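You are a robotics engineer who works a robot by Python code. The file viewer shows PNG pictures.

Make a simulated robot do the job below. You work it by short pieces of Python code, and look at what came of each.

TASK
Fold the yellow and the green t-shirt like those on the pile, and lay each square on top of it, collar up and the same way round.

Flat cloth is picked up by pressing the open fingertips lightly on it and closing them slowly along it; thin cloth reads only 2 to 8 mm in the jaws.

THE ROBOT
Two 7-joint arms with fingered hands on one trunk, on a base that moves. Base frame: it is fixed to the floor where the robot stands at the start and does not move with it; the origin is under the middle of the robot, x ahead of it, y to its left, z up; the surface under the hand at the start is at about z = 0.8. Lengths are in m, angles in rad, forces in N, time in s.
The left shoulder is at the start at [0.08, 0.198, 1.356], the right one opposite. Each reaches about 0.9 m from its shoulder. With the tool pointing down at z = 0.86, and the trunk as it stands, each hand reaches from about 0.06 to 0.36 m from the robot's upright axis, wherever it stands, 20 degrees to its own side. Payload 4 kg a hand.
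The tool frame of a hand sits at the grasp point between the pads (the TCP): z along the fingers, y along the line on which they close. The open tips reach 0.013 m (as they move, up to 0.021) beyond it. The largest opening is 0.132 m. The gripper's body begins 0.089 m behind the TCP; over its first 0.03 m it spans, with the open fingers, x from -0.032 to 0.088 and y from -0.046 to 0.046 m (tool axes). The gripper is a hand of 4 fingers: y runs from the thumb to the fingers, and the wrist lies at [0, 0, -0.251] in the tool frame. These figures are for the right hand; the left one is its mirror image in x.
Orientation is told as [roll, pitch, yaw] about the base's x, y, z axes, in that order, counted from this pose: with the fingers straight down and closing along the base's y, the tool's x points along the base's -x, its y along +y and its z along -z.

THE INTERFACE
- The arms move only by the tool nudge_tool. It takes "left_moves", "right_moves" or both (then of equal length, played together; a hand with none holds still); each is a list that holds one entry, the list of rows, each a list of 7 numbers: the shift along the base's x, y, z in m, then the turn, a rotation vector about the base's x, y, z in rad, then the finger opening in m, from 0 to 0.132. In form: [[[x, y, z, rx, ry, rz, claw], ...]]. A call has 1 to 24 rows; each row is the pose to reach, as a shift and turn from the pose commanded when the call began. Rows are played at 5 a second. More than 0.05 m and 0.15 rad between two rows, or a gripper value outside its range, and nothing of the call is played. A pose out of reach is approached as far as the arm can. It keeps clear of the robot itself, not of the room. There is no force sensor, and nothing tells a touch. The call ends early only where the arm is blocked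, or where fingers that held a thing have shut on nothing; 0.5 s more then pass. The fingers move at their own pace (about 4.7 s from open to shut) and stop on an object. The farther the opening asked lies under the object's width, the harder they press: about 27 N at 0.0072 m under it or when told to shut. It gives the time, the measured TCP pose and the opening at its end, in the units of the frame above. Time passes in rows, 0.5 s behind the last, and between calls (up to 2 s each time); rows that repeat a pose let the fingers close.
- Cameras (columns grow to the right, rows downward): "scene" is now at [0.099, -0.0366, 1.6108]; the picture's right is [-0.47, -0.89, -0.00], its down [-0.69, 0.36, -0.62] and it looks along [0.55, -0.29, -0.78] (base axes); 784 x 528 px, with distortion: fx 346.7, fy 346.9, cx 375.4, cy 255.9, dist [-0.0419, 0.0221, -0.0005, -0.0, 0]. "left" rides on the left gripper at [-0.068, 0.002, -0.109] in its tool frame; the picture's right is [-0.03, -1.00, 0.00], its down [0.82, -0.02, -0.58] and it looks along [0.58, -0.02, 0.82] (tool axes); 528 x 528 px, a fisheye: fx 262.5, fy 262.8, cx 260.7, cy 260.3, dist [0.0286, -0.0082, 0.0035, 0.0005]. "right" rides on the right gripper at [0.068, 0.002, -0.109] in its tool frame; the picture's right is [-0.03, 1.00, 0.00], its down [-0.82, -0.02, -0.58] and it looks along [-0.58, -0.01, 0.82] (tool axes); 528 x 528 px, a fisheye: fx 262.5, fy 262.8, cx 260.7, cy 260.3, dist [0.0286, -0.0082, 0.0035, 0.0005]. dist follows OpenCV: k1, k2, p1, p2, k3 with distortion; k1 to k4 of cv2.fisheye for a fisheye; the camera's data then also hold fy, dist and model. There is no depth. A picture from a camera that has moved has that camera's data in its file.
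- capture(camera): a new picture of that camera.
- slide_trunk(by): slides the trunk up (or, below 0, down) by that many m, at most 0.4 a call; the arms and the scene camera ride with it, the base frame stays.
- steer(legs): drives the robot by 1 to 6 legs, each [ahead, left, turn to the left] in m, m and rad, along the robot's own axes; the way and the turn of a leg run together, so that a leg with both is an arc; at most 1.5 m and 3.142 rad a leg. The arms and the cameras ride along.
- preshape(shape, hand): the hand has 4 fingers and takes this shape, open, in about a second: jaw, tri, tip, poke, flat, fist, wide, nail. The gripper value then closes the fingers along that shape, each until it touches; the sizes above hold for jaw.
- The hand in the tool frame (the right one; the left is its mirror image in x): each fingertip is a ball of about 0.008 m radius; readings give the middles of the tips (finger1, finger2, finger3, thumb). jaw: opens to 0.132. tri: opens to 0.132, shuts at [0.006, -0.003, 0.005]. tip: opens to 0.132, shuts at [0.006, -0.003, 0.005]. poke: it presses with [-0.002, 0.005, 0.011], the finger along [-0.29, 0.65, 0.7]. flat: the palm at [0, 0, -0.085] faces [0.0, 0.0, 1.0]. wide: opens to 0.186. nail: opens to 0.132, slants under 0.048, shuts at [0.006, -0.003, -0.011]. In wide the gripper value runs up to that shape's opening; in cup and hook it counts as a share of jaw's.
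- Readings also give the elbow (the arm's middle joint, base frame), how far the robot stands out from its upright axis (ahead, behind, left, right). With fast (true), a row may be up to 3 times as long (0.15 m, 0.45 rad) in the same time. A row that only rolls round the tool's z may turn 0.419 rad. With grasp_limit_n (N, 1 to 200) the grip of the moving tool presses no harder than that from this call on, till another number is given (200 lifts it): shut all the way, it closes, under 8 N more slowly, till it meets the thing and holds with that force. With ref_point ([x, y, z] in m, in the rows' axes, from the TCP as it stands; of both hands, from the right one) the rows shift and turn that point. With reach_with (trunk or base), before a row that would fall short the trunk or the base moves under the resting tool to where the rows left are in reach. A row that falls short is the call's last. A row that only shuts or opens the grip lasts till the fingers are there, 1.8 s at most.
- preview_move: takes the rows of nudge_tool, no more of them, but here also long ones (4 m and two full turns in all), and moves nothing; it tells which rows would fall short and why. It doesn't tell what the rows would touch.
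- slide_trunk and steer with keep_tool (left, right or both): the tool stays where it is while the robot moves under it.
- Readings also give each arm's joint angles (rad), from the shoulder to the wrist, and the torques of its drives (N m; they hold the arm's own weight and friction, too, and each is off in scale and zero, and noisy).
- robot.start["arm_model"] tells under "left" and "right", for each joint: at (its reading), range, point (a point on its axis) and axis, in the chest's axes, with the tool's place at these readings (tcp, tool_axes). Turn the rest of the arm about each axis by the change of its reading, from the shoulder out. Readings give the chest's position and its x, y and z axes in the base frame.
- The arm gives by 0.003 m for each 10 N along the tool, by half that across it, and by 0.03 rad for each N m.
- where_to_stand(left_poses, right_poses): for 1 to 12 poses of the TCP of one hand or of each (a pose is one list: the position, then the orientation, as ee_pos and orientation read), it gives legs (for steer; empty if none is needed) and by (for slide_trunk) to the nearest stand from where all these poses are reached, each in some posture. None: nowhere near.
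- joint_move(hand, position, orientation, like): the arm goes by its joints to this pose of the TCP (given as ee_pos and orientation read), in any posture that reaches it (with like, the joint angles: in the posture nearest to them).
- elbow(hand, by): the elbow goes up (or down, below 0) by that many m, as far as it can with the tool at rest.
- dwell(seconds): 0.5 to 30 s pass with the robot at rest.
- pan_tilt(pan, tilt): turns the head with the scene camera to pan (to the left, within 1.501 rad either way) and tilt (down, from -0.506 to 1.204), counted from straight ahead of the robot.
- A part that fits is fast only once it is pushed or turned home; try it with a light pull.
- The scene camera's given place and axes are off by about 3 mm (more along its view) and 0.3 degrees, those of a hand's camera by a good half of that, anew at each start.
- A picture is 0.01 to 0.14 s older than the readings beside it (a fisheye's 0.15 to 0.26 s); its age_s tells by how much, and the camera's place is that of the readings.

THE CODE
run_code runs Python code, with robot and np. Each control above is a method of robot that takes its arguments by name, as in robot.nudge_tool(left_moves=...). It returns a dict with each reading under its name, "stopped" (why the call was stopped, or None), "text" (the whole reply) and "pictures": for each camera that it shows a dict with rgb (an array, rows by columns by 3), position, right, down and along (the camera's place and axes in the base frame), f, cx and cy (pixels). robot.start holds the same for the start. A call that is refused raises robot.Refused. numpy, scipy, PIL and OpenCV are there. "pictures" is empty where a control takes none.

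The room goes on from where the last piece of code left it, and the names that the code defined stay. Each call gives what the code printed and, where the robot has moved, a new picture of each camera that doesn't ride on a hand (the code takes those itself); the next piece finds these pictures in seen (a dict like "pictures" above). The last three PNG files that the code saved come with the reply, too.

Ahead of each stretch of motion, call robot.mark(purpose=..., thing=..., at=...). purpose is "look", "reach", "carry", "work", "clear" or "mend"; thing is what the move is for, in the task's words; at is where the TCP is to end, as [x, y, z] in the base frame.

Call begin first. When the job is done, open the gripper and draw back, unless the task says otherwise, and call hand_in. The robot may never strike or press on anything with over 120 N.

Request:
begin()

```text
The code runs in /workdir/runs/start0.
clock: 0.0
left_ee_pos: [0.3884, -0.0152, 0.999]
left_orientation: [0.002, 0.0, 0.0]
left_width: 0.132
left_shape: jaw
left_fingertips: [[-0.0183, 0.0739, 0.0049], [0.0181, 0.0739, 0.0053], [0.0176, -0.0738, 0.0052], [-0.018, -0.0738, 0.0056]]
left_joint angles: [-0.604, -0.515, 1.56, 0.955, 2.021, 2.667, -2.087]
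left_joint torques: [0.8, 9.19, 14.62, 5.73, 0.09, -0.1, 0.0]
left_elbow: [0.146, 0.152, 1.157]
right_ee_pos: [0.3353, -0.4104, 0.9989]
right_orientation: [0.0, 0.0, 0.0]
right_width: 0.132
right_shape: jaw
right_fingertips: [[0.0186, 0.0746, 0.0047], [-0.0173, 0.0743, 0.0052], [-0.0179, -0.074, 0.0046], [0.0182, -0.0745, 0.0046]]
right_joint angles: [0.696, -0.672, 1.513, 1.22, 1.848, 2.859, -0.419]
right_joint torques: [0.45, 8.67, 9.35, 4.75, 0.08, 0.11, -0.03]
right_elbow: [0.114, -0.226, 1.139]
trunk travel left (down, up): [-0.765, 0.075]
robot x, y, heading: [0.0003, 0.0014, -0.001]
stands out: [0.48, 0.28, 0.32, 0.49]
chest position: [0.0016, -0.0011, 1.3555]
chest axes: [[1.0, 0.0, -0.0012], [0.0, 1.0, 0.0008], [0.0012, -0.0008, 1.0]]
head pan, tilt: [-0.483, 0.895]
at 0 s; pictures: scene
```

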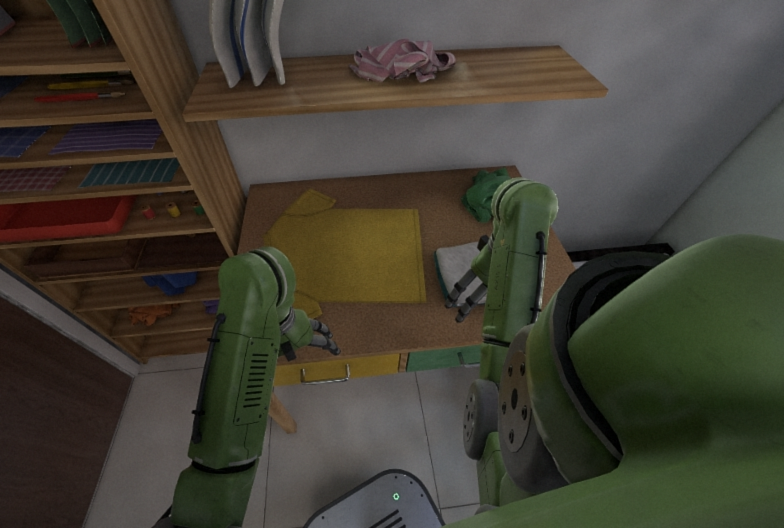

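```python
import numpy as np, cv2, json
from PIL import Image
print(robot.start.keys())
print(robot.start['text'])
print(robot.start['arm_model'])
P={}
for c in ['scene','left','right']:
    r=robot.capture(camera=c)
    p=r['pictures'][c]; P[c]=p
    print(c,{k:v for k,v in p.items() if k!='rgb'})
def save(img,name,s=1):
    im=Image.fromarray(img)
    if s!=1: im=im.resize((int(im.width*s),int(im.height*s)),Image.LANCZOS)
    im.save(name)
save(P['scene']['rgb'],'scene.png',2)
save(P['left']['rgb'],'left.png',2)
save(P['right']['rgb'],'right.png',2)
```

```text
dict_keys(['stopped', 'text', 'clock', 'left_ee_pos', 'left_orientation', 'left_width', 'left_shape', 'left_fingertips', 'left_joint angles', 'left_joint torques', 'left_elbow', 'right_ee_pos', 'right_orientation', 'right_width', 'right_shape', 'right_fingertips', 'right_joint angles', 'right_joint torques', 'right_elbow', 'trunk travel left (down, up)', 'robot x, y, heading', 'stands out', 'chest position', 'chest axes', 'head pan, tilt', 'pictures', 'arm_model'])
clock: 0.0
left_ee_pos: [0.3884, -0.0152, 0.999]
left_orientation: [0.002, 0.0, 0.0]
left_width: 0.132
left_shape: jaw
left_fingertips: [[-0.0183, 0.0739, 0.0049], [0.0181, 0.0739, 0.0053], [0.0176, -0.0738, 0.0052], [-0.018, -0.0738, 0.0056]]
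left_joint angles: [-0.604, -0.515, 1.56, 0.955, 2.021, 2.667, -2.087]
left_joint torques: [0.8, 9.19, 14.62, 5.73, 0.09, -0.1, 0.0]
left_elbow: [0.146, 0.152, 1.157]
right_ee_pos: [0.3353, -0.4104, 0.9989]
right_orientation: [0.0, 0.0, 0.0]
right_width: 0.132
right_shape: jaw
right_fingertips: [[0.0186, 0.0746, 0.0047], [-0.0173, 0.0743, 0.0052], [-0.0179, -0.074, 0.0046], [0.0182, -0.0745, 0.0046]]
right_joint angles: [0.696, -0.672, 1.513, 1.22, 1.848, 2.859, -0.419]
right_joint torques: [0.45, 8.67, 9.35, 4.75, 0.08, 0.11, -0.03]
right_elbow: [0.114, -0.226, 1.139]
trunk travel left (down, up): [-0.765, 0.075]
robot x, y, heading: [0.0003, 0.0014, -0.001]
stands out: [0.48, 0.28, 0.32, 0.49]
chest position: [0.0016, -0.0011, 1.3555]
chest axes: [[1.0, 0.0, -0.0012], [0.0, 1.0, 0.0008], [0.0012, -0.0008, 1.0]]
head pan, tilt: [-0.483, 0.895]
{'left': {'at': [-0.60423, -0.5147, 1.56085, 0.95435, 2.02161, 2.66599, -2.08672], 'range': [[-1.8675, 1.8675], [-1.15192, 2.16421], [-0.45379, 1.65806], [0.03491, 2.56563], [-2.86234, 2.86234], [-2.86234, 2.86234], [-3.00197, 3.00197]], 'point': [[0.0783, 0.1987, 0.1001], [0.0784, 0.1987, 0.0001], [0.0105, 0.2455, -0.1462], [0.1451, 0.1526, -0.1989], [0.2304, 0.0937, -0.1908], [0.3856, -0.0134, -0.1041], [0.3857, -0.0135, -0.1741]], 'axis': [[-0.0012, 0.0008, 1.0], [-0.5681, -0.8229, 0.0], [-0.5681, -0.8229, 0.0], [-0.5681, -0.8229, 0.0], [-0.7476, 0.5161, -0.418], [-0.4277, 0.7537, 0.4989], [-0.0016, 0.0007, 1.0]], 'slides': [False, False, False, False, False, False, False], 'tcp': [0.386, -0.0136, -0.3555], 'tool_axes': [[-1.0, 0.0004, -0.0016], [0.0004, 1.0, -0.0007], [0.0016, -0.0007, -1.0]]}, 'right': {'at': [0.69569, -0.67248, 1.5132, 1.22068, 1.84778, 2.85972, -0.41905], 'range': [[-1.8675, 1.8675], [-1.15192, 2.16421], [-0.45379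, 1.65806], [0.03491, 2.56563], [-2.86234, 2.86234], [-2.86234, 2.86234], [-3.00197, 3.00197]], 'point': [[0.0783, -0.1963, 0.1004], [0.0784, -0.1964, 0.0004], [-0.0018, -0.1295, -0.1311], [0.1129, -0.2252, -0.2161], [0.192, -0.2912, -0.2017], [0.3323, -0.4084, -0.1036], [0.3325, -0.4085, -0.1736]], 'axis': [[0.0012, -0.0008, -1.0], [-0.6409, -0.7676, -0.0001], [-0.6409, -0.7676, -0.0001], [-0.6409, -0.7676, -0.0001], [0.6765, -0.5649, 0.4726], [0.7923, -0.353, -0.4977], [0.0025, -0.0014, -1.0]], 'slides': [False, False, False, False, False, False, False], 'tcp': [0.333, -0.4088, -0.355], 'tool_axes': [[-1.0, 0.0, -0.0025], [0.0, 1.0, -0.0014], [0.0025, -0.0014, -1.0]]}}
scene {'position': array([ 0.099 , -0.0366,  1.6108]), 'right': array([-4.650e-01, -8.853e-01, -2.000e-04]), 'down': array([-0.6914,  0.3632, -0.6245]), 'along': array([ 0.553 , -0.2902, -0.781 ]), 'f': 346.7, 'cx': 375.4, 'cy': 255.9, 'fy': 346.9, 'dist': array([-0.0419,  0.0221, -0.0005, -0.    ,  0.    ]), 'model': 'radial', 'age_s': 0.038}
left {'position': array([ 0.4569, -0.0132,  1.1099]), 'right': array([ 0.0232, -0.9997, -0.0012]), 'down': array([-0.8157, -0.0195,  0.5782]), 'along': array([-0.578 , -0.0123, -0.8159]), 'f': 262.5, 'cx': 260.7, 'cy': 260.3, 'fy': 262.8, 'dist': array([ 0.0286, -0.0082,  0.0035,  0.0005]), 'model': 'fisheye', 'age_s': 0.226}
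right {'position': array([ 0.2661, -0.409 ,  1.1088]), 'right': array([2.680e-02, 9.997e-01, 5.000e-04]), 'down': array([ 0.8159, -0.0221,  0.5778]), 'along': array([ 0.5776, -0.0151, -0.8162]), 'f': 262.5, 'cx': 260.7, 'cy': 260.3, 'fy': 262.8, 'dist': array([ 0.0286, -0.0082,  0.0035,  0.0005]), 'model': 'fisheye', 'age_s': 0.232}
at 0 s; pictures: scene.png, left.png, right.png
```

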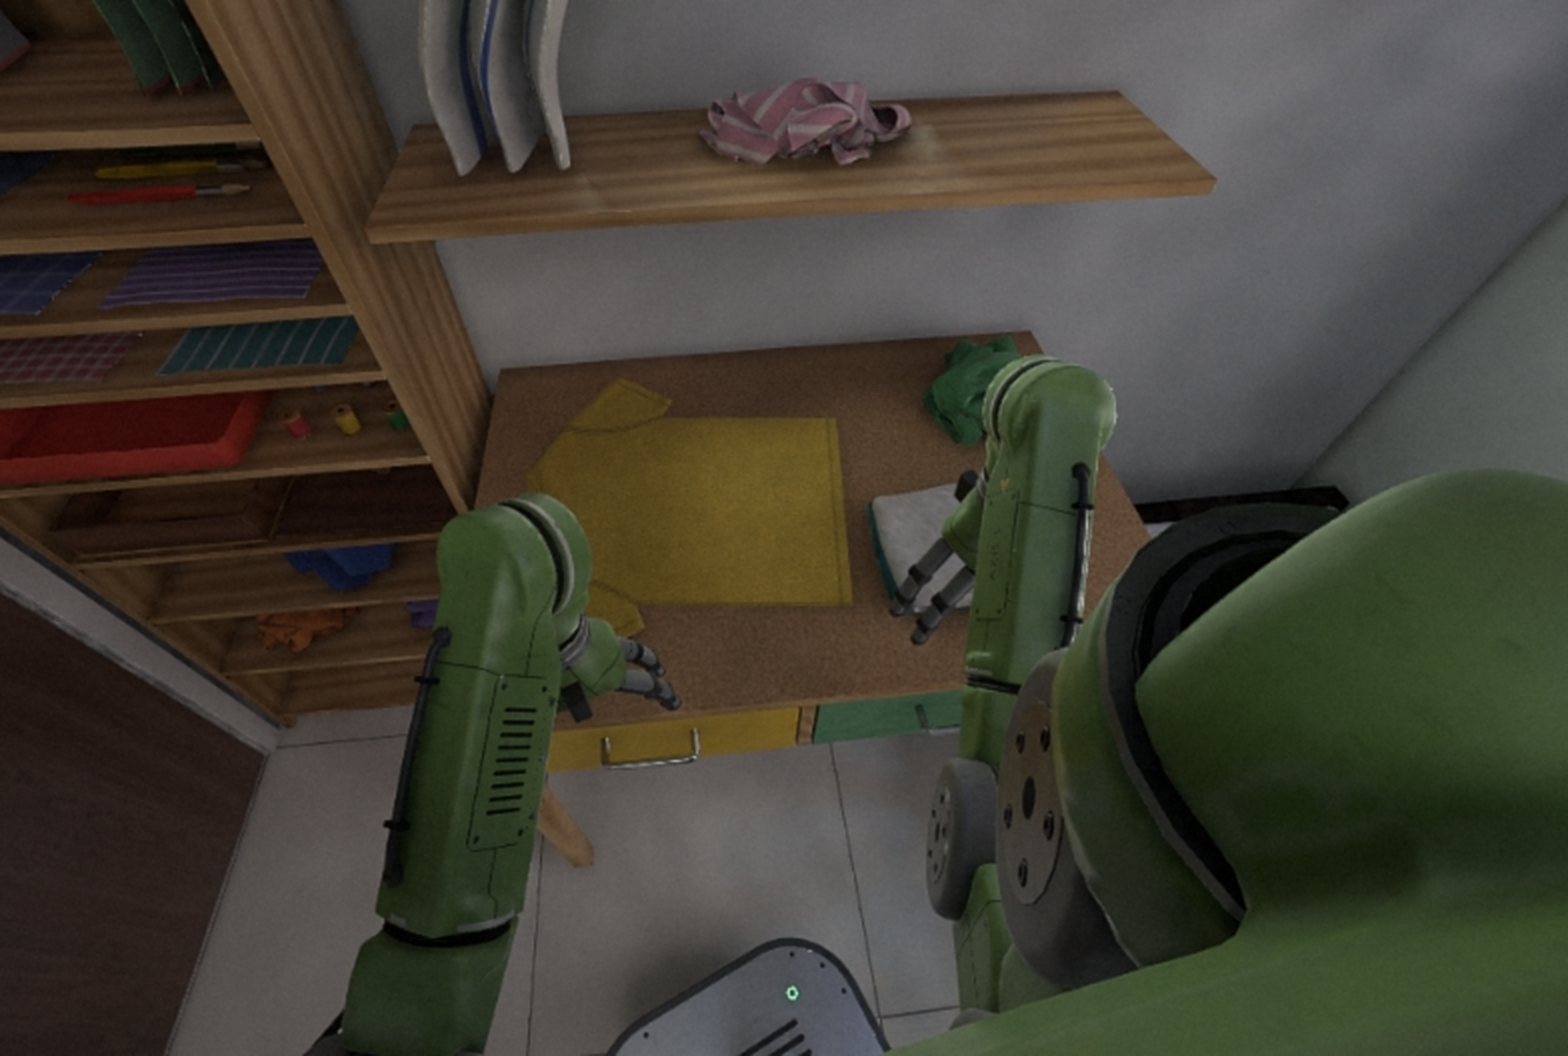

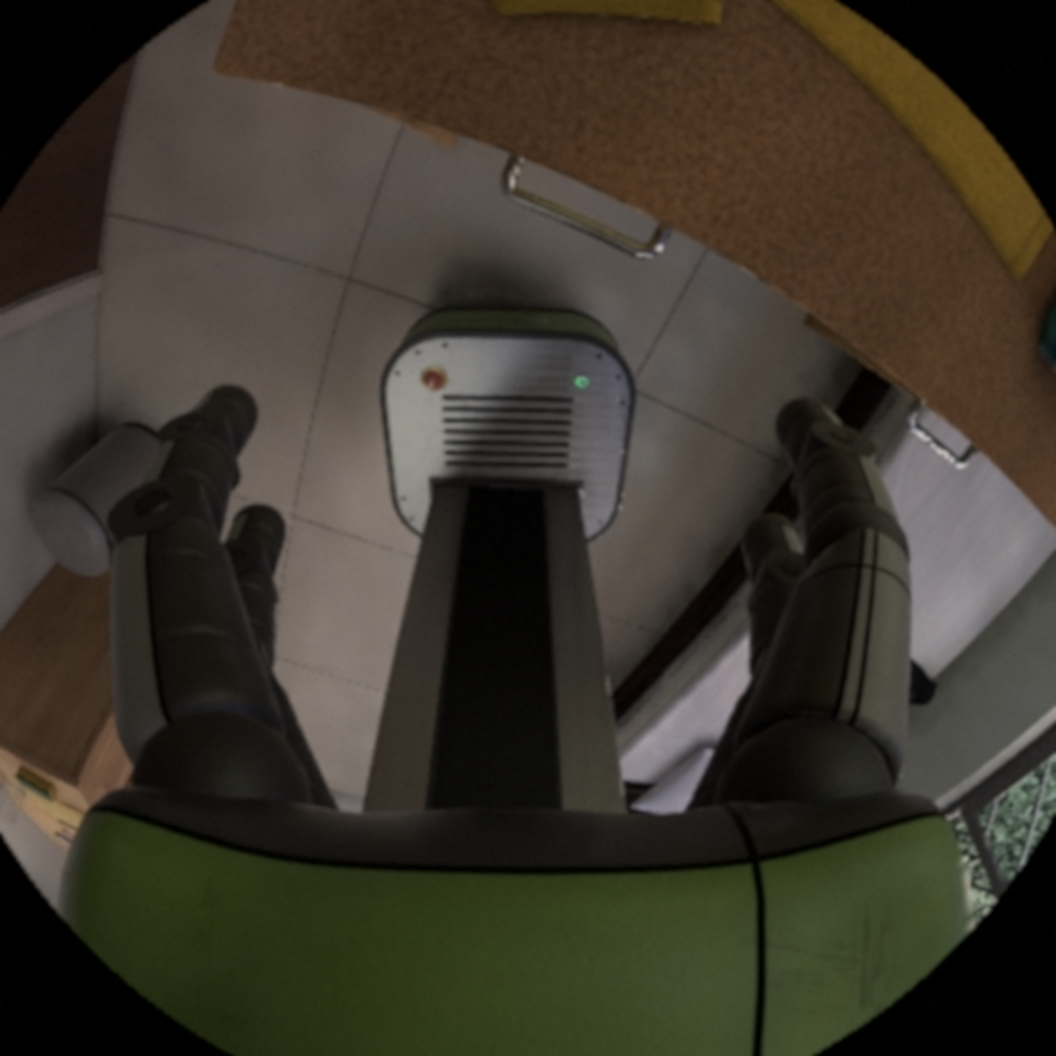

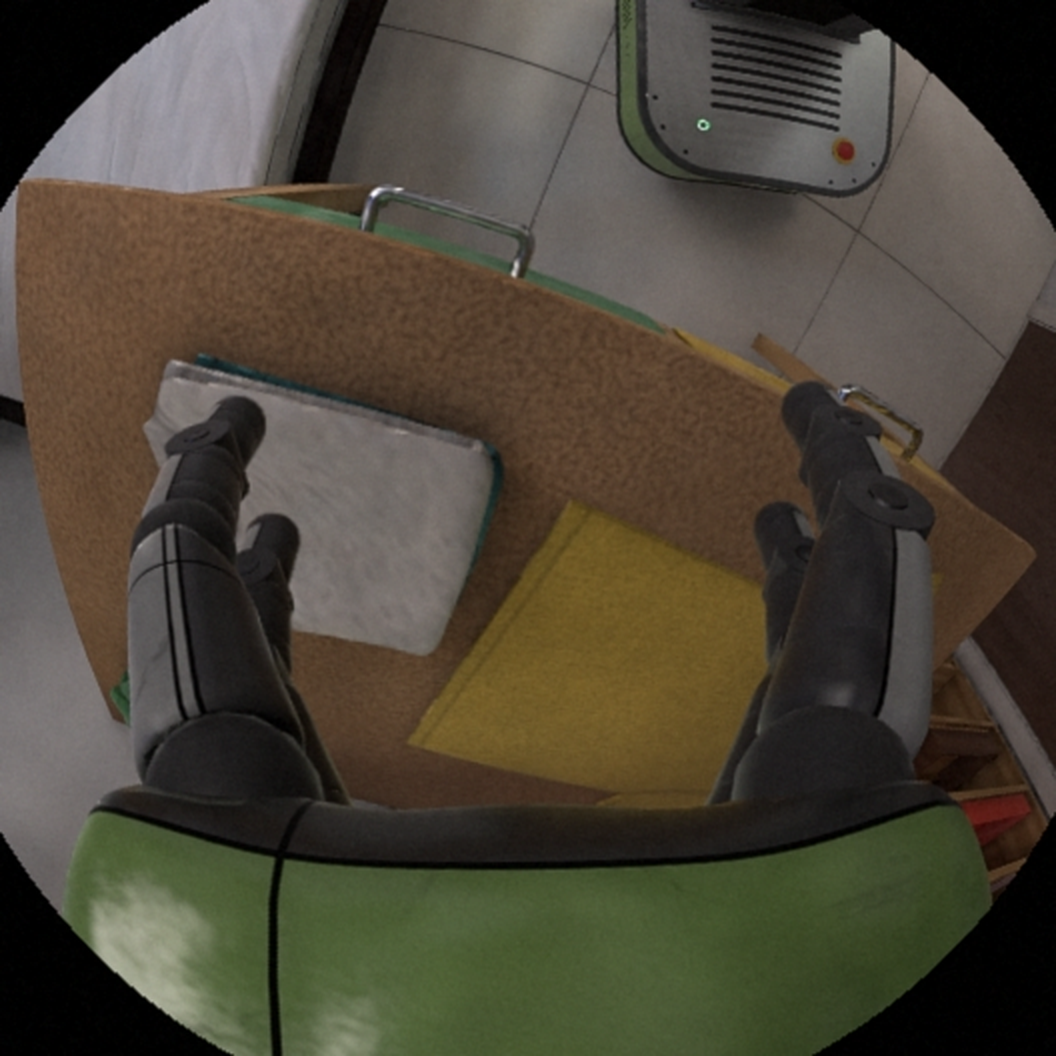

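```python
def proj(p,X):
    X=np.asarray(X,float); d=X-np.asarray(p['position'])
    x=d@np.asarray(p['right']); y=d@np.asarray(p['down']); z=d@np.asarray(p['along'])
    k=p['dist']
    if p['model']=='fisheye':
        r=np.hypot(x,y); th=np.arctan2(r,z)
        td=th*(1+k[0]*th**2+k[1]*th**4+k[2]*th**6+k[3]*th**8)
        s=td/np.maximum(r,1e-9); u=x*s; v=y*s
        ok=th<1.25
    else:
        zz=np.maximum(z,1e-6); a=x/zz; b=y/zz; r2=a*a+b*b
        rad=1+k[0]*r2+k[1]*r2**2+k[4]*r2**3
        u=a*rad+2*k[2]*a*b+k[3]*(r2+2*a*a); v=b*rad+k[2]*(r2+2*b*b)+2*k[3]*a*b
        ok=(z>0)&(r2<3)
    U=np.stack([u*p['f']+p['cx'],v*p['fy']+p['cy']],-1)
    U[~ok]=-100
    return U
def ray(p,uv):
    uv=np.asarray(uv,float).reshape(-1,1,2)
    K=np.array([[p['f'],0,p['cx']],[0,p['fy'],p['cy']],[0,0,1]])
    if p['model']=='fisheye': n=cv2.fisheye.undistortPoints(uv,K,np.array(p['dist'],float))
    else: n=cv2.undistortPoints(uv,K,np.array(p['dist'],float))
    n=n.reshape(-1,2)
    d=n[:,:1]*p['right']+n[:,1:]*p['down']+p['along']
    return d/np.linalg.norm(d,axis=1,keepdims=True)
def back(p,uv,z):
    d=ray(p,uv); t=(z-p['position'][2])/d[:,2]
    return p['position']+d*t[:,None]
def tri(obs):
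    A=np.zeros((3,3));b=np.zeros(3)
    for p,uv in obs:
        d=ray(p,uv)[0]; M=np.eye(3)-np.outer(d,d); A+=M; b+=M@p['position']
    X=np.linalg.solve(A,b)
    return X,[np.round(proj(p,X[None])[0]-np.array(uv),1) for p,uv in obs]
S,L,R=P['scene'],P['left'],P['right']
h=lambda u,v:((u+.5)/2-.5,(v+.5)/2-.5)
print('hem near',tri([(S,h(853,604)),(R,h(572,501))]))
print('hem far',tri([(S,h(835,418)),(R,h(408,743))]))
print('hem near L',tri([(S,h(853,604)),(L,h(1022,279))]))
print('sleeve',tri([(S,h(644,627)),(L,h(721,23))]))
print('table near left',tri([(R,h(1035,552)),(L,h(215,70))]))
print('table far right',tri([(R,h(113,718)),(S,h(1030,331))]))
print('pile corner',tri([(R,h(432,655)),(S,h(874,497))]))
for z in (0.8,):
    print(back(S,[h(500,369),h(1030,331),h(560,728),h(960,688),h(1150,540)],z))
    print(back(R,[h(20,181),h(1035,552),h(113,718)],z))
```

```text
hem near (array([ 0.46166792, -0.38038933,  0.81177953]), [array([0. , 0.4]), array([-0.2,  0.7])])
hem far (array([ 0.78056497, -0.55098324,  0.80694728]), [array([-0.3,  0.3]), array([-0.4,  0.3])])
hem near L (array([ 0.46847179, -0.38603284,  0.80147312]), [array([-0. , -0.4]), array([-0.5,  0.3])])
sleeve (array([ 0.57655347, -0.1234766 ,  0.78403338]), [array([ 0. , -0.1]), array([-0.2,  0.1])])
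table near left (array([0.55257536, 0.17261113, 0.79041558]), [array([-0.5,  0.6]), array([-0.5,  1.4])])
table far right (array([ 0.81663432, -1.01517931,  0.80110711]), [array([0.2, 0. ]), array([ 0.1, -0. ])])
pile corner (array([ 0.5837842 , -0.48991154,  0.84255358]), [array([-1.,  1.]), array([-0.4,  0.7])])
[[ 1.17769645 -0.08980709  0.8       ]
 [ 0.81781291 -1.01582654  0.8       ]
 [ 0.4856388   0.02110733  0.8       ]
 [ 0.30242589 -0.43822691  0.8       ]
 [ 0.35477344 -0.83141192  0.8       ]]
[[ 0.18044432 -0.76200842  0.8       ]
 [ 0.54228185  0.15577538  0.8       ]
 [ 0.81860124 -1.01820857  0.8       ]]
at 0 s; pictures: none, as the robot has not moved
```

```python
# table frame: a = depth (away from robot), b = along the front edge to the left
A0=np.array([0.8178,-1.0158]);A1=np.array([1.1777,-0.0898])
eb=(A1-A0)/np.linalg.norm(A1-A0); TH=np.arctan2(eb[1],eb[0])-np.pi/2
print(TH)
TH=-0.373
ea=np.array([np.cos(TH),np.sin(TH)]); eb=np.array([-np.sin(TH),np.cos(TH)])
def W(a,b,z=0.8):
    a=np.asarray(a,float);b=np.asarray(b,float)
    return np.stack([a*ea[0]+b*eb[0],a*ea[1]+b*eb[1],z+0*a],-1)
def T(X):
    X=np.asarray(X,float)
    return np.stack([X[...,:2]@ea,X[...,:2]@eb,X[...,2]],-1)
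def ortho(p,name=None,z=0.8,ar=(0.35,1.2),br=(-0.75,0.45),res=0.001,grid=0.05,gain=1.5,pts=None):
    aa=np.arange(ar[1],ar[0],-res); bb=np.arange(br[1],br[0],-res)
    B,A=np.meshgrid(bb,aa)
    U=proj(p,W(A,B,z)).astype(np.float32)
    im=cv2.remap(p['rgb'],U[...,0],U[...,1],cv2.INTER_CUBIC)
    im=np.clip(im.astype(float)*gain,0,255).astype(np.uint8)
    raw=im.copy()
    if grid:
        ov=im.copy()
        for a in np.arange(np.ceil(ar[0]/grid)*grid,ar[1],grid):
            r=int(round((ar[1]-a)/res)); cv2.line(ov,(0,r),(im.shape[1],r),(255,255,255),1)
        for b in np.arange(np.ceil(br[0]/grid)*grid,br[1],grid):
            c=int(round((br[1]-b)/res)); cv2.line(ov,(c,0),(c,im.shape[0]),(255,255,255),1)
        im=cv2.addWeighted(ov,0.22,im,0.78,0)
        for a in np.arange(np.ceil(ar[0]/grid)*grid,ar[1],grid):
            r=int(round((ar[1]-a)/res)); cv2.putText(im,'%.2f'%a,(2,r+4),0,0.4,(0,255,255),1,cv2.LINE_AA)
        for b in np.arange(np.ceil(br[0]/grid)*grid,br[1],grid):
            c=int(round((br[1]-b)/res)); cv2.putText(im,'%.2f'%b,(c-16,12),0,0.38,(0,255,255),1,cv2.LINE_AA)
    if pts is not None:
        for q in pts:
            cv2.circle(im,(int(round((br[1]-q[1])/res)),int(round((ar[1]-q[0])/res))),3,(255,0,0),-1)
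    if name: Image.fromarray(im).save(name)
    return raw
ortho(S,'o1.png');ortho(R,'o2.png');ortho(L,'o3.png');
print(T(back(S,[h(500,369),h(1030,331),h(560,728),h(960,688),h(1150,540)],.8)))
print(T(back(R,[h(20,181),h(1035,552),h(113,718)],.8)))
```

```text
-0.37069324114830526
[[ 1.12944272  0.34553348  0.8       ]
 [ 1.13175685 -0.64795674  0.8       ]
 [ 0.44455372  0.19662797  0.8       ]
 [ 0.44132518 -0.29788643  0.8       ]
 [ 0.63335409 -0.64495936  0.8       ]]
[[ 0.44572075 -0.64385557  0.8       ]
 [ 0.44822741  0.34267735  0.8       ]
 [ 1.13335901 -0.64988771  0.8       ]]
at 0 s; pictures: o1.png, o2.png, o3.png
```

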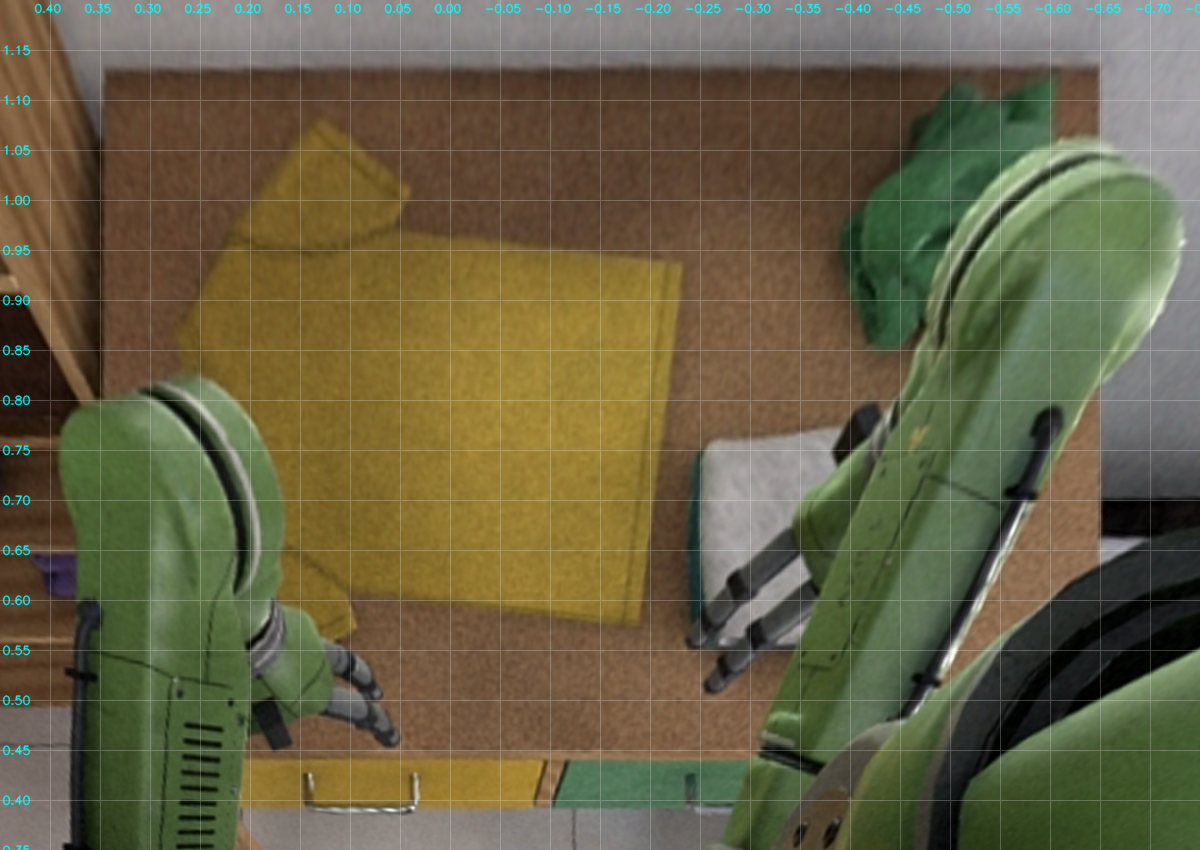

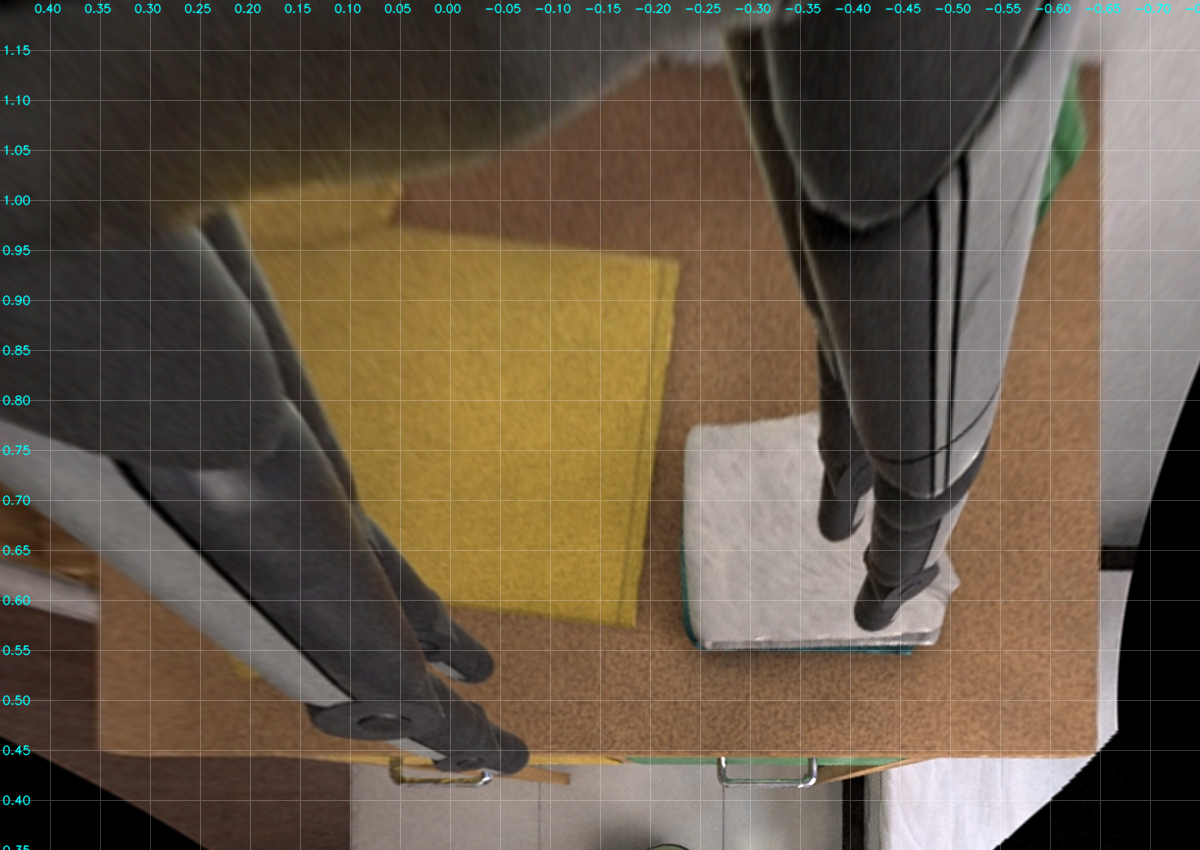

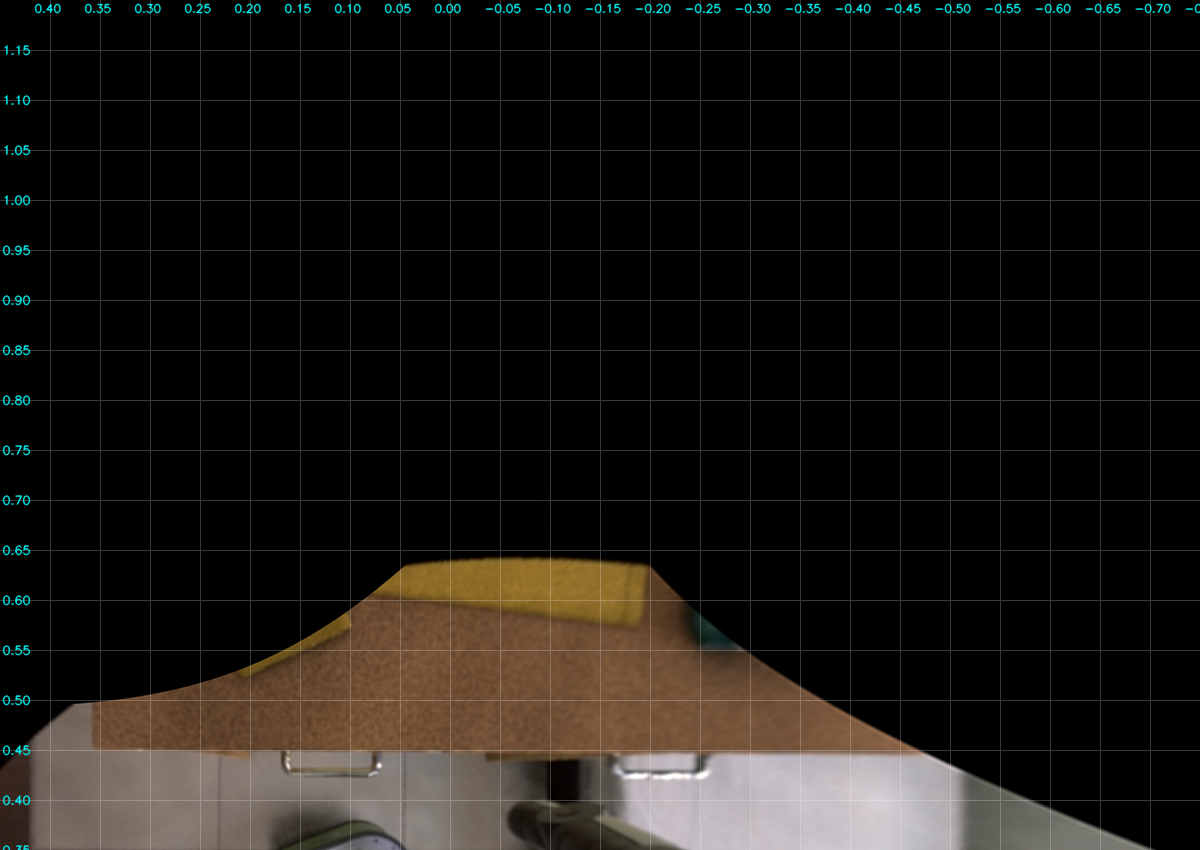

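```python
def avg(cam,n=4):
    ps=[robot.capture(camera=cam)['pictures'][cam] for _ in range(n)]
    p=dict(ps[-1]); p['rgb']=np.mean([q['rgb'].astype(float) for q in ps],0).round().astype(np.uint8); return p
def crop(p,box,name,s=4,gain=1.5):
    x0,y0,x1,y1=box
    im=np.clip(p['rgb'][y0:y1,x0:x1].astype(float)*gain,0,255).astype(np.uint8)
    im=cv2.resize(im,None,fx=s,fy=s,interpolation=cv2.INTER_CUBIC)
    Image.fromarray(im).save(name)
R=avg('right');S=avg('scene')
crop(R,(50,150,290,350),'c1.png',5)
crop(S,(220,150,580,350),'c2.png',4,1.8)
for uv in [h(413,126),h(1118,91)]:
    d=ray(S,uv)[0]; t=(1.15-T(S['position'])[0])/(d[:2]@ea); X=S['position']+t*d; print(T(X))
print(T(back(S,[h(367,228),h(1213,178)],X[2])))
```

```text
[1.15       0.35370769 1.20998396]
[ 1.15       -0.6573437   1.21407494]
[[ 0.8707448   0.3478952   1.21407494]
 [ 0.87942732 -0.65369184  1.21407494]]
at 0 s; pictures: c1.png, c2.png
```

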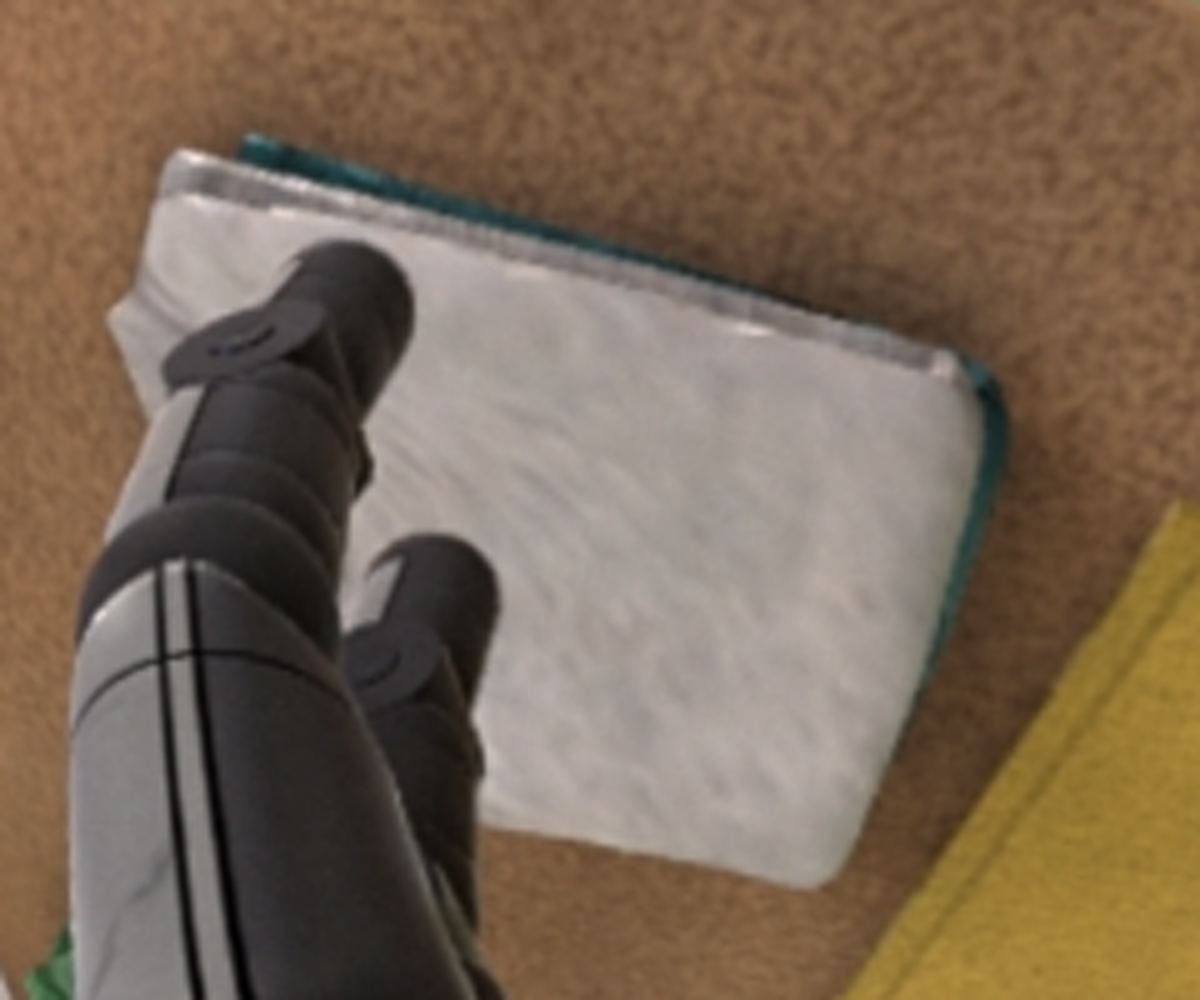

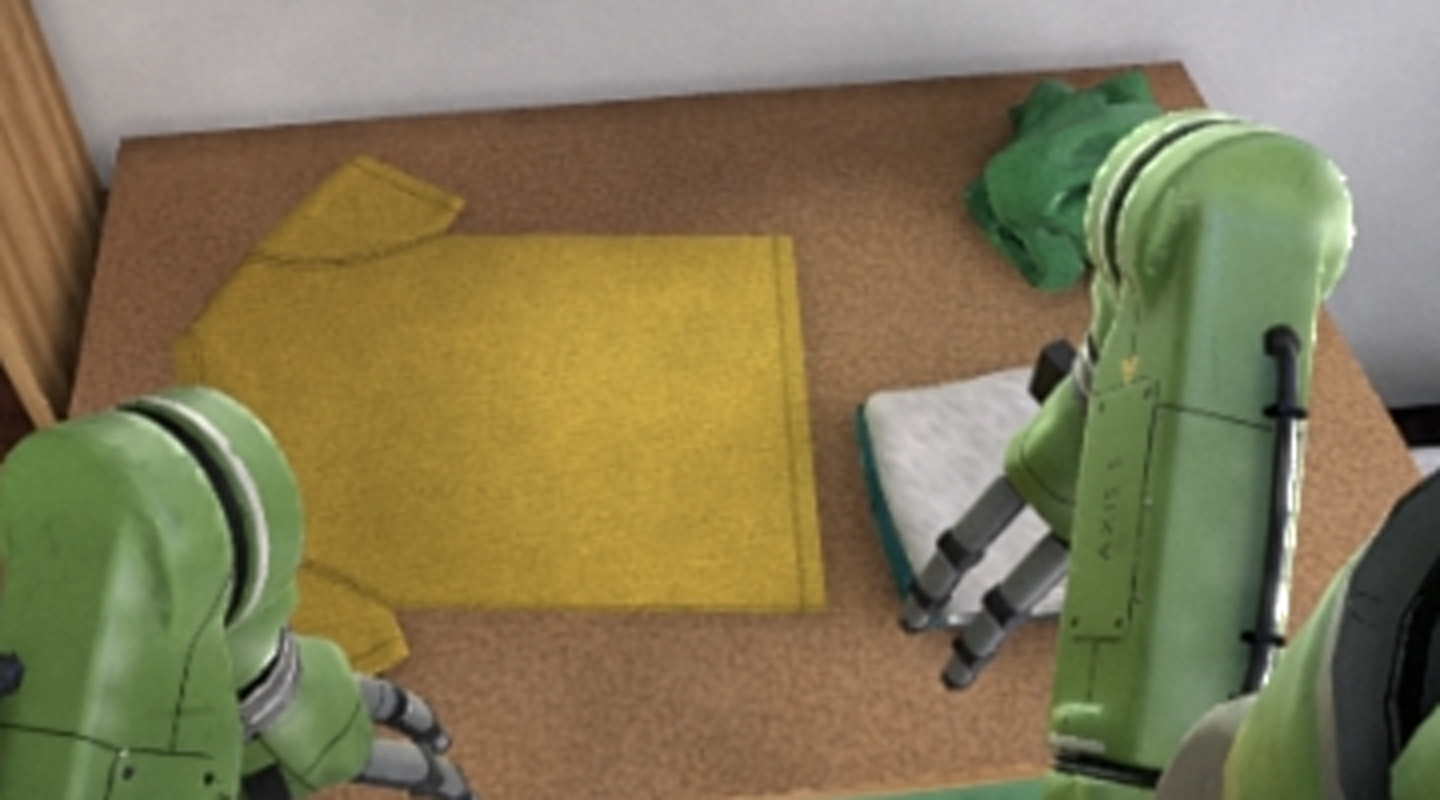

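```python
L=avg('left')
print('led',tri([(S,h(792,992)),(L,h(582,382)),(R,h(703,125))]))
print('red',tri([(L,h(434,379)),(R,h(845,150))]))
print('col',tri([(L,h(433,481)),(R,h(860,40))]))
zb=tri([(S,h(792,992)),(L,h(582,382)),(R,h(703,125))])[0][2]
print(back(L,[h(510,335),h(382,400),h(636,400),h(433,481),h(583,485),h(510,310)],zb))
print('handle',T(tri([(S,h(695,757)),(L,h(650,255))])[0]))
print('leg foot',T(back(S,[h(583,860)],0)))
from scipy.spatial.transform import Rotation as Ro
from scipy.optimize import least_squares
AM=robot.start['arm_model']
def fk(hand,q):
    m=AM[hand]; Rm=np.eye(3); t=np.zeros(3); pts=[]
    for i in range(7):
        p=np.array(m['point'][i]); ax=np.array(m['axis'][i]); ax/=np.linalg.norm(ax)
        pts.append(Rm@p+t)
        Ri=Ro.from_rotvec(ax*(q[i]-m['at'][i])).as_matrix()
        t=Rm@(p-Ri@p)+t; Rm=Rm@Ri
    return Rm@np.array(m['tcp'])+t, Rm@np.array(m['tool_axes']).T, np.array(pts)
R0=np.diag([-1.,1,-1])
def rpy2R(o): return Ro.from_euler('xyz',o).as_matrix()@R0
def R2rpy(Rm): return Ro.from_matrix(Rm@R0.T).as_euler('xyz')
def RT(yaw=0,pitch=0,roll=0):
    "tool yawed about the vertical (table frame), then leaned: pitch>0 fingers point away from robot, roll>0 fingers point left"
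    return (Ro.from_euler('z',TH)*Ro.from_rotvec([roll,-pitch,0])*Ro.from_euler('z',yaw)).as_matrix()@R0
for hd in AM: print(fk(hd,AM[hd]['at']))
def pose(a,b,z,yaw=0,pitch=0,roll=0): return list(W(a,b,z))+list(R2rpy(RT(yaw,pitch,roll)))
for pit in (0,0.3,0.6):
    r=robot.where_to_stand(left_poses=[pose(1.04,0.11,0.81,0,pit),pose(0.56,0.18,0.81,0,0)],right_poses=[pose(0.92,-0.2,0.81,0,pit),pose(0.6,-0.16,0.81,0,0)])
    print(pit,r['text'])
```

```text
led (array([ 0.14248324, -0.1287676 ,  0.24681446]), [array([-1.5,  1.1]), array([1.4, 0.2]), array([-0.3,  0.2])])
red (array([0.13889073, 0.13564936, 0.23591554]), [array([-0.1,  0.2]), array([-0.2,  0.2])])
col (array([-0.06460973,  0.14809839,  0.24942722]), [array([-0.2,  0.5]), array([-0.4,  0.4])])
[[ 0.22360492  0.00228166  0.24681446]
 [ 0.10496943  0.23045073  0.24681446]
 [ 0.11398508 -0.22302584  0.24681446]
 [-0.06386904  0.14761227  0.24681446]
 [-0.06635623 -0.14221395  0.24681446]
 [ 0.2666398   0.00291174  0.24681446]]
handle [0.42945773 0.0434913  0.68932065]
leg foot [[0.4784893  0.32349284 0.        ]]
(array([ 0.386 , -0.0136, -0.3555]), array([[-1.0e+00,  4.0e-04,  1.6e-03],
       [ 4.0e-04,  1.0e+00, -7.0e-04],
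       [-1.6e-03, -7.0e-04, -1.0e+00]]), array([[ 7.830e-02,  1.987e-01,  1.001e-01],
       [ 7.840e-02,  1.987e-01,  1.000e-04],
       [ 1.050e-02,  2.455e-01, -1.462e-01],
       [ 1.451e-01,  1.526e-01, -1.989e-01],
       [ 2.304e-01,  9.370e-02, -1.908e-01],
       [ 3.856e-01, -1.340e-02, -1.041e-01],
       [ 3.857e-01, -1.350e-02, -1.741e-01]]))
(array([ 0.333 , -0.4088, -0.355 ]), array([[-1.    ,  0.    ,  0.0025],
       [ 0.    ,  1.    , -0.0014],
       [-0.0025, -0.0014, -1.    ]]), array([[ 7.830e-02, -1.963e-01,  1.004e-01],
       [ 7.840e-02, -1.964e-01,  4.000e-04],
       [-1.800e-03, -1.295e-01, -1.311e-01],
       [ 1.129e-01, -2.252e-01, -2.161e-01],
       [ 1.920e-01, -2.912e-01, -2.017e-01],
       [ 3.323e-01, -4.084e-01, -1.036e-01],
       [ 3.325e-01, -4.085e-01, -1.736e-01]]))
0 legs: None
by: None
0.3 legs: [[0.375, -0.15, 0.0], [0.0, 0.0, -0.262]]
by: -0.1
0.6 legs: [[0.375, -0.225, 0.0]]
by: -0.1
at 0 s; pictures: scene
```

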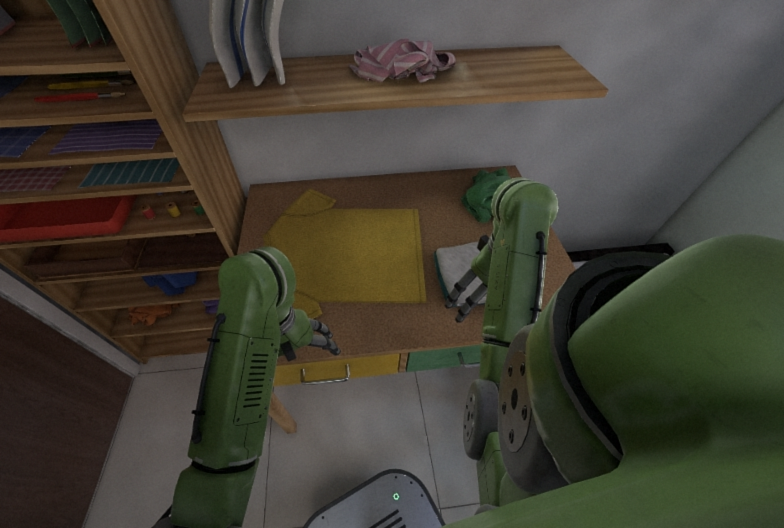

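```python
def chest_of(a,b,head,zc):
    return W(a,b,zc),Ro.from_euler('z',TH+head).as_matrix()
def ik(hand,pos,Rm,chest,q0=None,tries=6):
    c,Rc=chest; p=Rc.T@(np.array(pos)-c); Rr=Rc.T@Rm
    lo,hi=np.array(AM[hand]['range']).T; lo=lo+0.03; hi=hi-0.03
    best=None; rng=np.random.default_rng(0)
    for k in range(tries):
        qi=np.clip(q0 if q0 is not None else AM[hand]['at'],lo+1e-3,hi-1e-3)
        qs=qi.copy()
        if k>0: qs=np.clip(qi+rng.normal(0,0.6,7),lo+1e-3,hi-1e-3)
        def f(q):
            t,Rq,_=fk(hand,q)
            return np.r_[t-p,0.25*Ro.from_matrix(Rq@Rr.T).as_rotvec(),0.001*(q-qi)]
        s=least_squares(f,qs,bounds=(lo,hi),max_nfev=60)
        e=np.linalg.norm(s.fun[:6])
        if best is None or e<best[0]: best=(e,s.x)
        if e<1e-3: break
    pts=(Rc@fk(hand,best[1])[2].T).T+c
    return best[0],best[1],pts
# planar reach: horizontal wrist distance from the shoulder against wrist drop
m=AM['right']; lo,hi=np.array(m['range']).T
pp=np.array(m['point']); sh=pp[1]; u=(pp[5]-sh); u[2]=0; u/=np.linalg.norm(u)
def pl(v): return complex(v@u,v[2])
l1,l2,l3=pl(pp[2]-pp[1]),pl(pp[3]-pp[2]),pl(pp[5]-pp[3])
print(abs(l1),abs(l2),abs(l3),np.angle([l1,l2,l3]))
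g=np.meshgrid(*[np.linspace(lo[i]+.03,hi[i]-.03,70)-m['at'][i] for i in (1,2,3)])
e1=np.exp(1j*g[0]);e2=np.exp(1j*(g[0]+g[1]));e3=np.exp(1j*(g[0]+g[1]+g[2]))
w=l1*e1+l2*e2+l3*e3; fa=np.angle(l3*e3)
for pit in (0,0.3,0.6,0.9):
    ok=(fa+np.pi/2-pit<np.radians(117))
    print('pitch',pit,[(dz,round(w.real[ok&(abs(w.imag-dz)<.006)].min(),2),round(w.real[ok&(abs(w.imag-dz)<.006)].max(),2)) for dz in (0.15,0.05,-0.05,-0.1,-0.15,-0.2,-0.25,-0.3,-0.35)])
```

```text
0.16792825109150256 0.1718708148070509 0.30717234571849605 [-2.24200178 -0.51732563  0.37496924]
pitch 0 [(0.15, np.float64(-0.29), np.float64(0.63)), (0.05, np.float64(-0.25), np.float64(0.65)), (-0.05, np.float64(-0.16), np.float64(0.65)), (-0.1, np.float64(-0.05), np.float64(0.64)), (-0.15, np.float64(-0.62), np.float64(0.63)), (-0.2, np.float64(-0.61), np.float64(0.62)), (-0.25, np.float64(-0.6), np.float64(0.6)), (-0.3, np.float64(-0.58), np.float64(0.58)), (-0.35, np.float64(-0.55), np.float64(0.55))]
pitch 0.3 [(0.15, np.float64(-0.29), np.float64(0.63)), (0.05, np.float64(-0.25), np.float64(0.65)), (-0.05, np.float64(-0.16), np.float64(0.65)), (-0.1, np.float64(-0.05), np.float64(0.64)), (-0.15, np.float64(-0.62), np.float64(0.63)), (-0.2, np.float64(-0.61), np.float64(0.62)), (-0.25, np.float64(-0.6), np.float64(0.6)), (-0.3, np.float64(-0.58), np.float64(0.58)), (-0.35, np.float64(-0.55), np.float64(0.55))]
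pitch 0.6 [(0.15, np.float64(-0.29), np.float64(0.63)), (0.05, np.float64(-0.25), np.float64(0.65)), (-0.05, np.float64(-0.16), np.float64(0.65)), (-0.1, np.float64(-0.05), np.float64(0.64)), (-0.15, np.float64(-0.62), np.float64(0.63)), (-0.2, np.float64(-0.61), np.float64(0.62)), (-0.25, np.float64(-0.6), np.float64(0.6)), (-0.3, np.float64(-0.58), np.float64(0.58)), (-0.35, np.float64(-0.55), np.float64(0.55))]
pitch 0.9 [(0.15, np.float64(-0.29), np.float64(0.63)), (0.05, np.float64(-0.25), np.float64(0.65)), (-0.05, np.float64(-0.16), np.float64(0.65)), (-0.1, np.float64(-0.05), np.float64(0.64)), (-0.15, np.float64(-0.62), np.float64(0.63)), (-0.2, np.float64(-0.61), np.float64(0.62)), (-0.25, np.float64(-0.6), np.float64(0.6)), (-0.3, np.float64(-0.58), np.float64(0.58)), (-0.35, np.float64(-0.55), np.float64(0.55))]
at 0 s; pictures: none, as the robot has not moved
```

```python
ST=dict(robot.start)
def cur(hand): return np.array(ST[hand+'_ee_pos']),rpy2R(ST[hand+'_orientation'])
def row(p0,Rm0,p,Rm,w): return [float(x) for x in np.r_[p-p0,Ro.from_matrix(Rm@Rm0.T).as_rotvec(),w]]
def hyp(stand,seqs):
    "preview as if the robot stood at stand=(a,b,head,dz)"
    c,Rc=chest_of(stand[0],stand[1],stand[2],1.3555+stand[3])
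    c0=np.array(ST['chest position']); Rc0=np.array(ST['chest axes']).T
    kw={}
    for hd,seq in seqs.items():
        p0,Rm0=cur(hd)
        kw[hd+'_moves']=[[row(p0,Rm0,c0+Rc0@Rc.T@(p-c),Rc0@Rc.T@Rm,0.05) for p,Rm in seq]]
    r=robot.preview_move(**kw); return r['text']
def RY(yaw,lean=0,side=0):
    "lean about the closing axis (fingers toward the tool's -x), then yaw in the table frame; side: lean about the table's a axis (fingers to the left)"
    return (Ro.from_euler('z',TH)*Ro.from_rotvec([side,0,0])*Ro.from_euler('z',yaw)*Ro.from_euler('y',-lean)).as_matrix()@R0
for st in [(0.31,-0.06,0,-0.06),(0.36,-0.06,0,-0.06),(0.36,-0.06,0,0.0)]:
    print(st)
    print(hyp(st,{'left':[(W(.8,.12,.95),RY(.8)),(W(1.04,.125,.83),RY(1.45,0,0)),(W(.72,.16,.83),RY(1.45)),(W(.54,.19,.82),RY(1.45))],
              'right':[(W(.7,-.25,.95),RY(-.8)),(W(.9,-.2,.82),RY(-1.69)),(W(.78,-.19,.82),RY(-1.69)),(W(.6,-.16,.82),RY(-1.69))]}))
```

```text
(0.31, -0.06, 0, -0.06)
left hand would fall short: row 2, 4 (row 2: the arm is stretched; short by 0.038 m and 0.087 rad; no clear posture reaches the last pose from here; it does with the base 0.071 m ahead and 0.071 to the left; it does with the tool turned by [0.209, 0.157, 0.0] rad about the base axes; with reach_with the robot looks for a place from which the rows are in reach)
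right hand would fall short: row 1, 2 (row 1: the arm would meet the robot's body; short by 0.207 m and 0.733 rad; another posture of the arm reaches the last pose; with reach_with the robot looks for a place from which the rows are in reach)
left fingertips at the last pose, as now bent (base frame): [[0.159, 0.277, 0.875], [0.154, 0.241, 0.875], [0.301, 0.223, 0.875], [0.306, 0.259, 0.875]]
right fingertips at the last pose, as now bent (base frame): [[0.366, -0.091, 0.875], [0.361, -0.127, 0.875], [0.214, -0.109, 0.876], [0.219, -0.073, 0.876]]
(0.36, -0.06, 0, -0.06)
left hand would fall short: row 4 (row 4: the arm would meet the robot's body; short by 0.089 m and 0.0 rad; no clear posture reaches the last pose from here; it does with the base 0.071 m ahead and 0.071 to the left; it does with the tool turned by [0.209, 0.157, 0.0] rad about the base axes; with reach_with the robot looks for a place from which the rows are in reach)
right hand would fall short: row 1, 2 (row 1: the arm would meet the robot's body; short by 0.209 m and 0.75 rad; another posture of the arm reaches the last pose; with reach_with the robot looks for a place from which the rows are in reach)
left fingertips at the last pose, as now bent (base frame): [[0.109, 0.277, 0.875], [0.104, 0.241, 0.875], [0.251, 0.223, 0.876], [0.256, 0.259, 0.876]]
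right fingertips at the last pose, as now bent (base frame): [[0.316, -0.091, 0.875], [0.311, -0.127, 0.875], [0.164, -0.109, 0.876], [0.169, -0.073, 0.876]]
(0.36, -0.06, 0, 0.0)
left hand would fall short: row 2, 4 (row 2: the arm is stretched; short by 0.013 m and 0.035 rad; no clear posture reaches the last pose from here; it does with the base 0.1 m ahead and 0.0 to the left; it does with the tool turned by [0.209, 0.157, 0.0] rad about the base axes; with reach_with the robot looks for a place from which the rows are in reach)
right hand would fall short: row 1, 2 (row 1: the arm would meet the robot's body; short by 0.209 m and 0.733 rad; another posture of the arm reaches the last pose; with reach_with the robot looks for a place from which the rows are in reach)
left fingertips at the last pose, as now bent (base frame): [[0.109, 0.277, 0.815], [0.104, 0.241, 0.815], [0.251, 0.223, 0.816], [0.256, 0.259, 0.816]]
right fingertips at the last pose, as now bent (base frame): [[0.316, -0.091, 0.815], [0.311, -0.127, 0.815], [0.164, -0.109, 0.816], [0.169, -0.073, 0.816]]
at 0 s; pictures: scene
```

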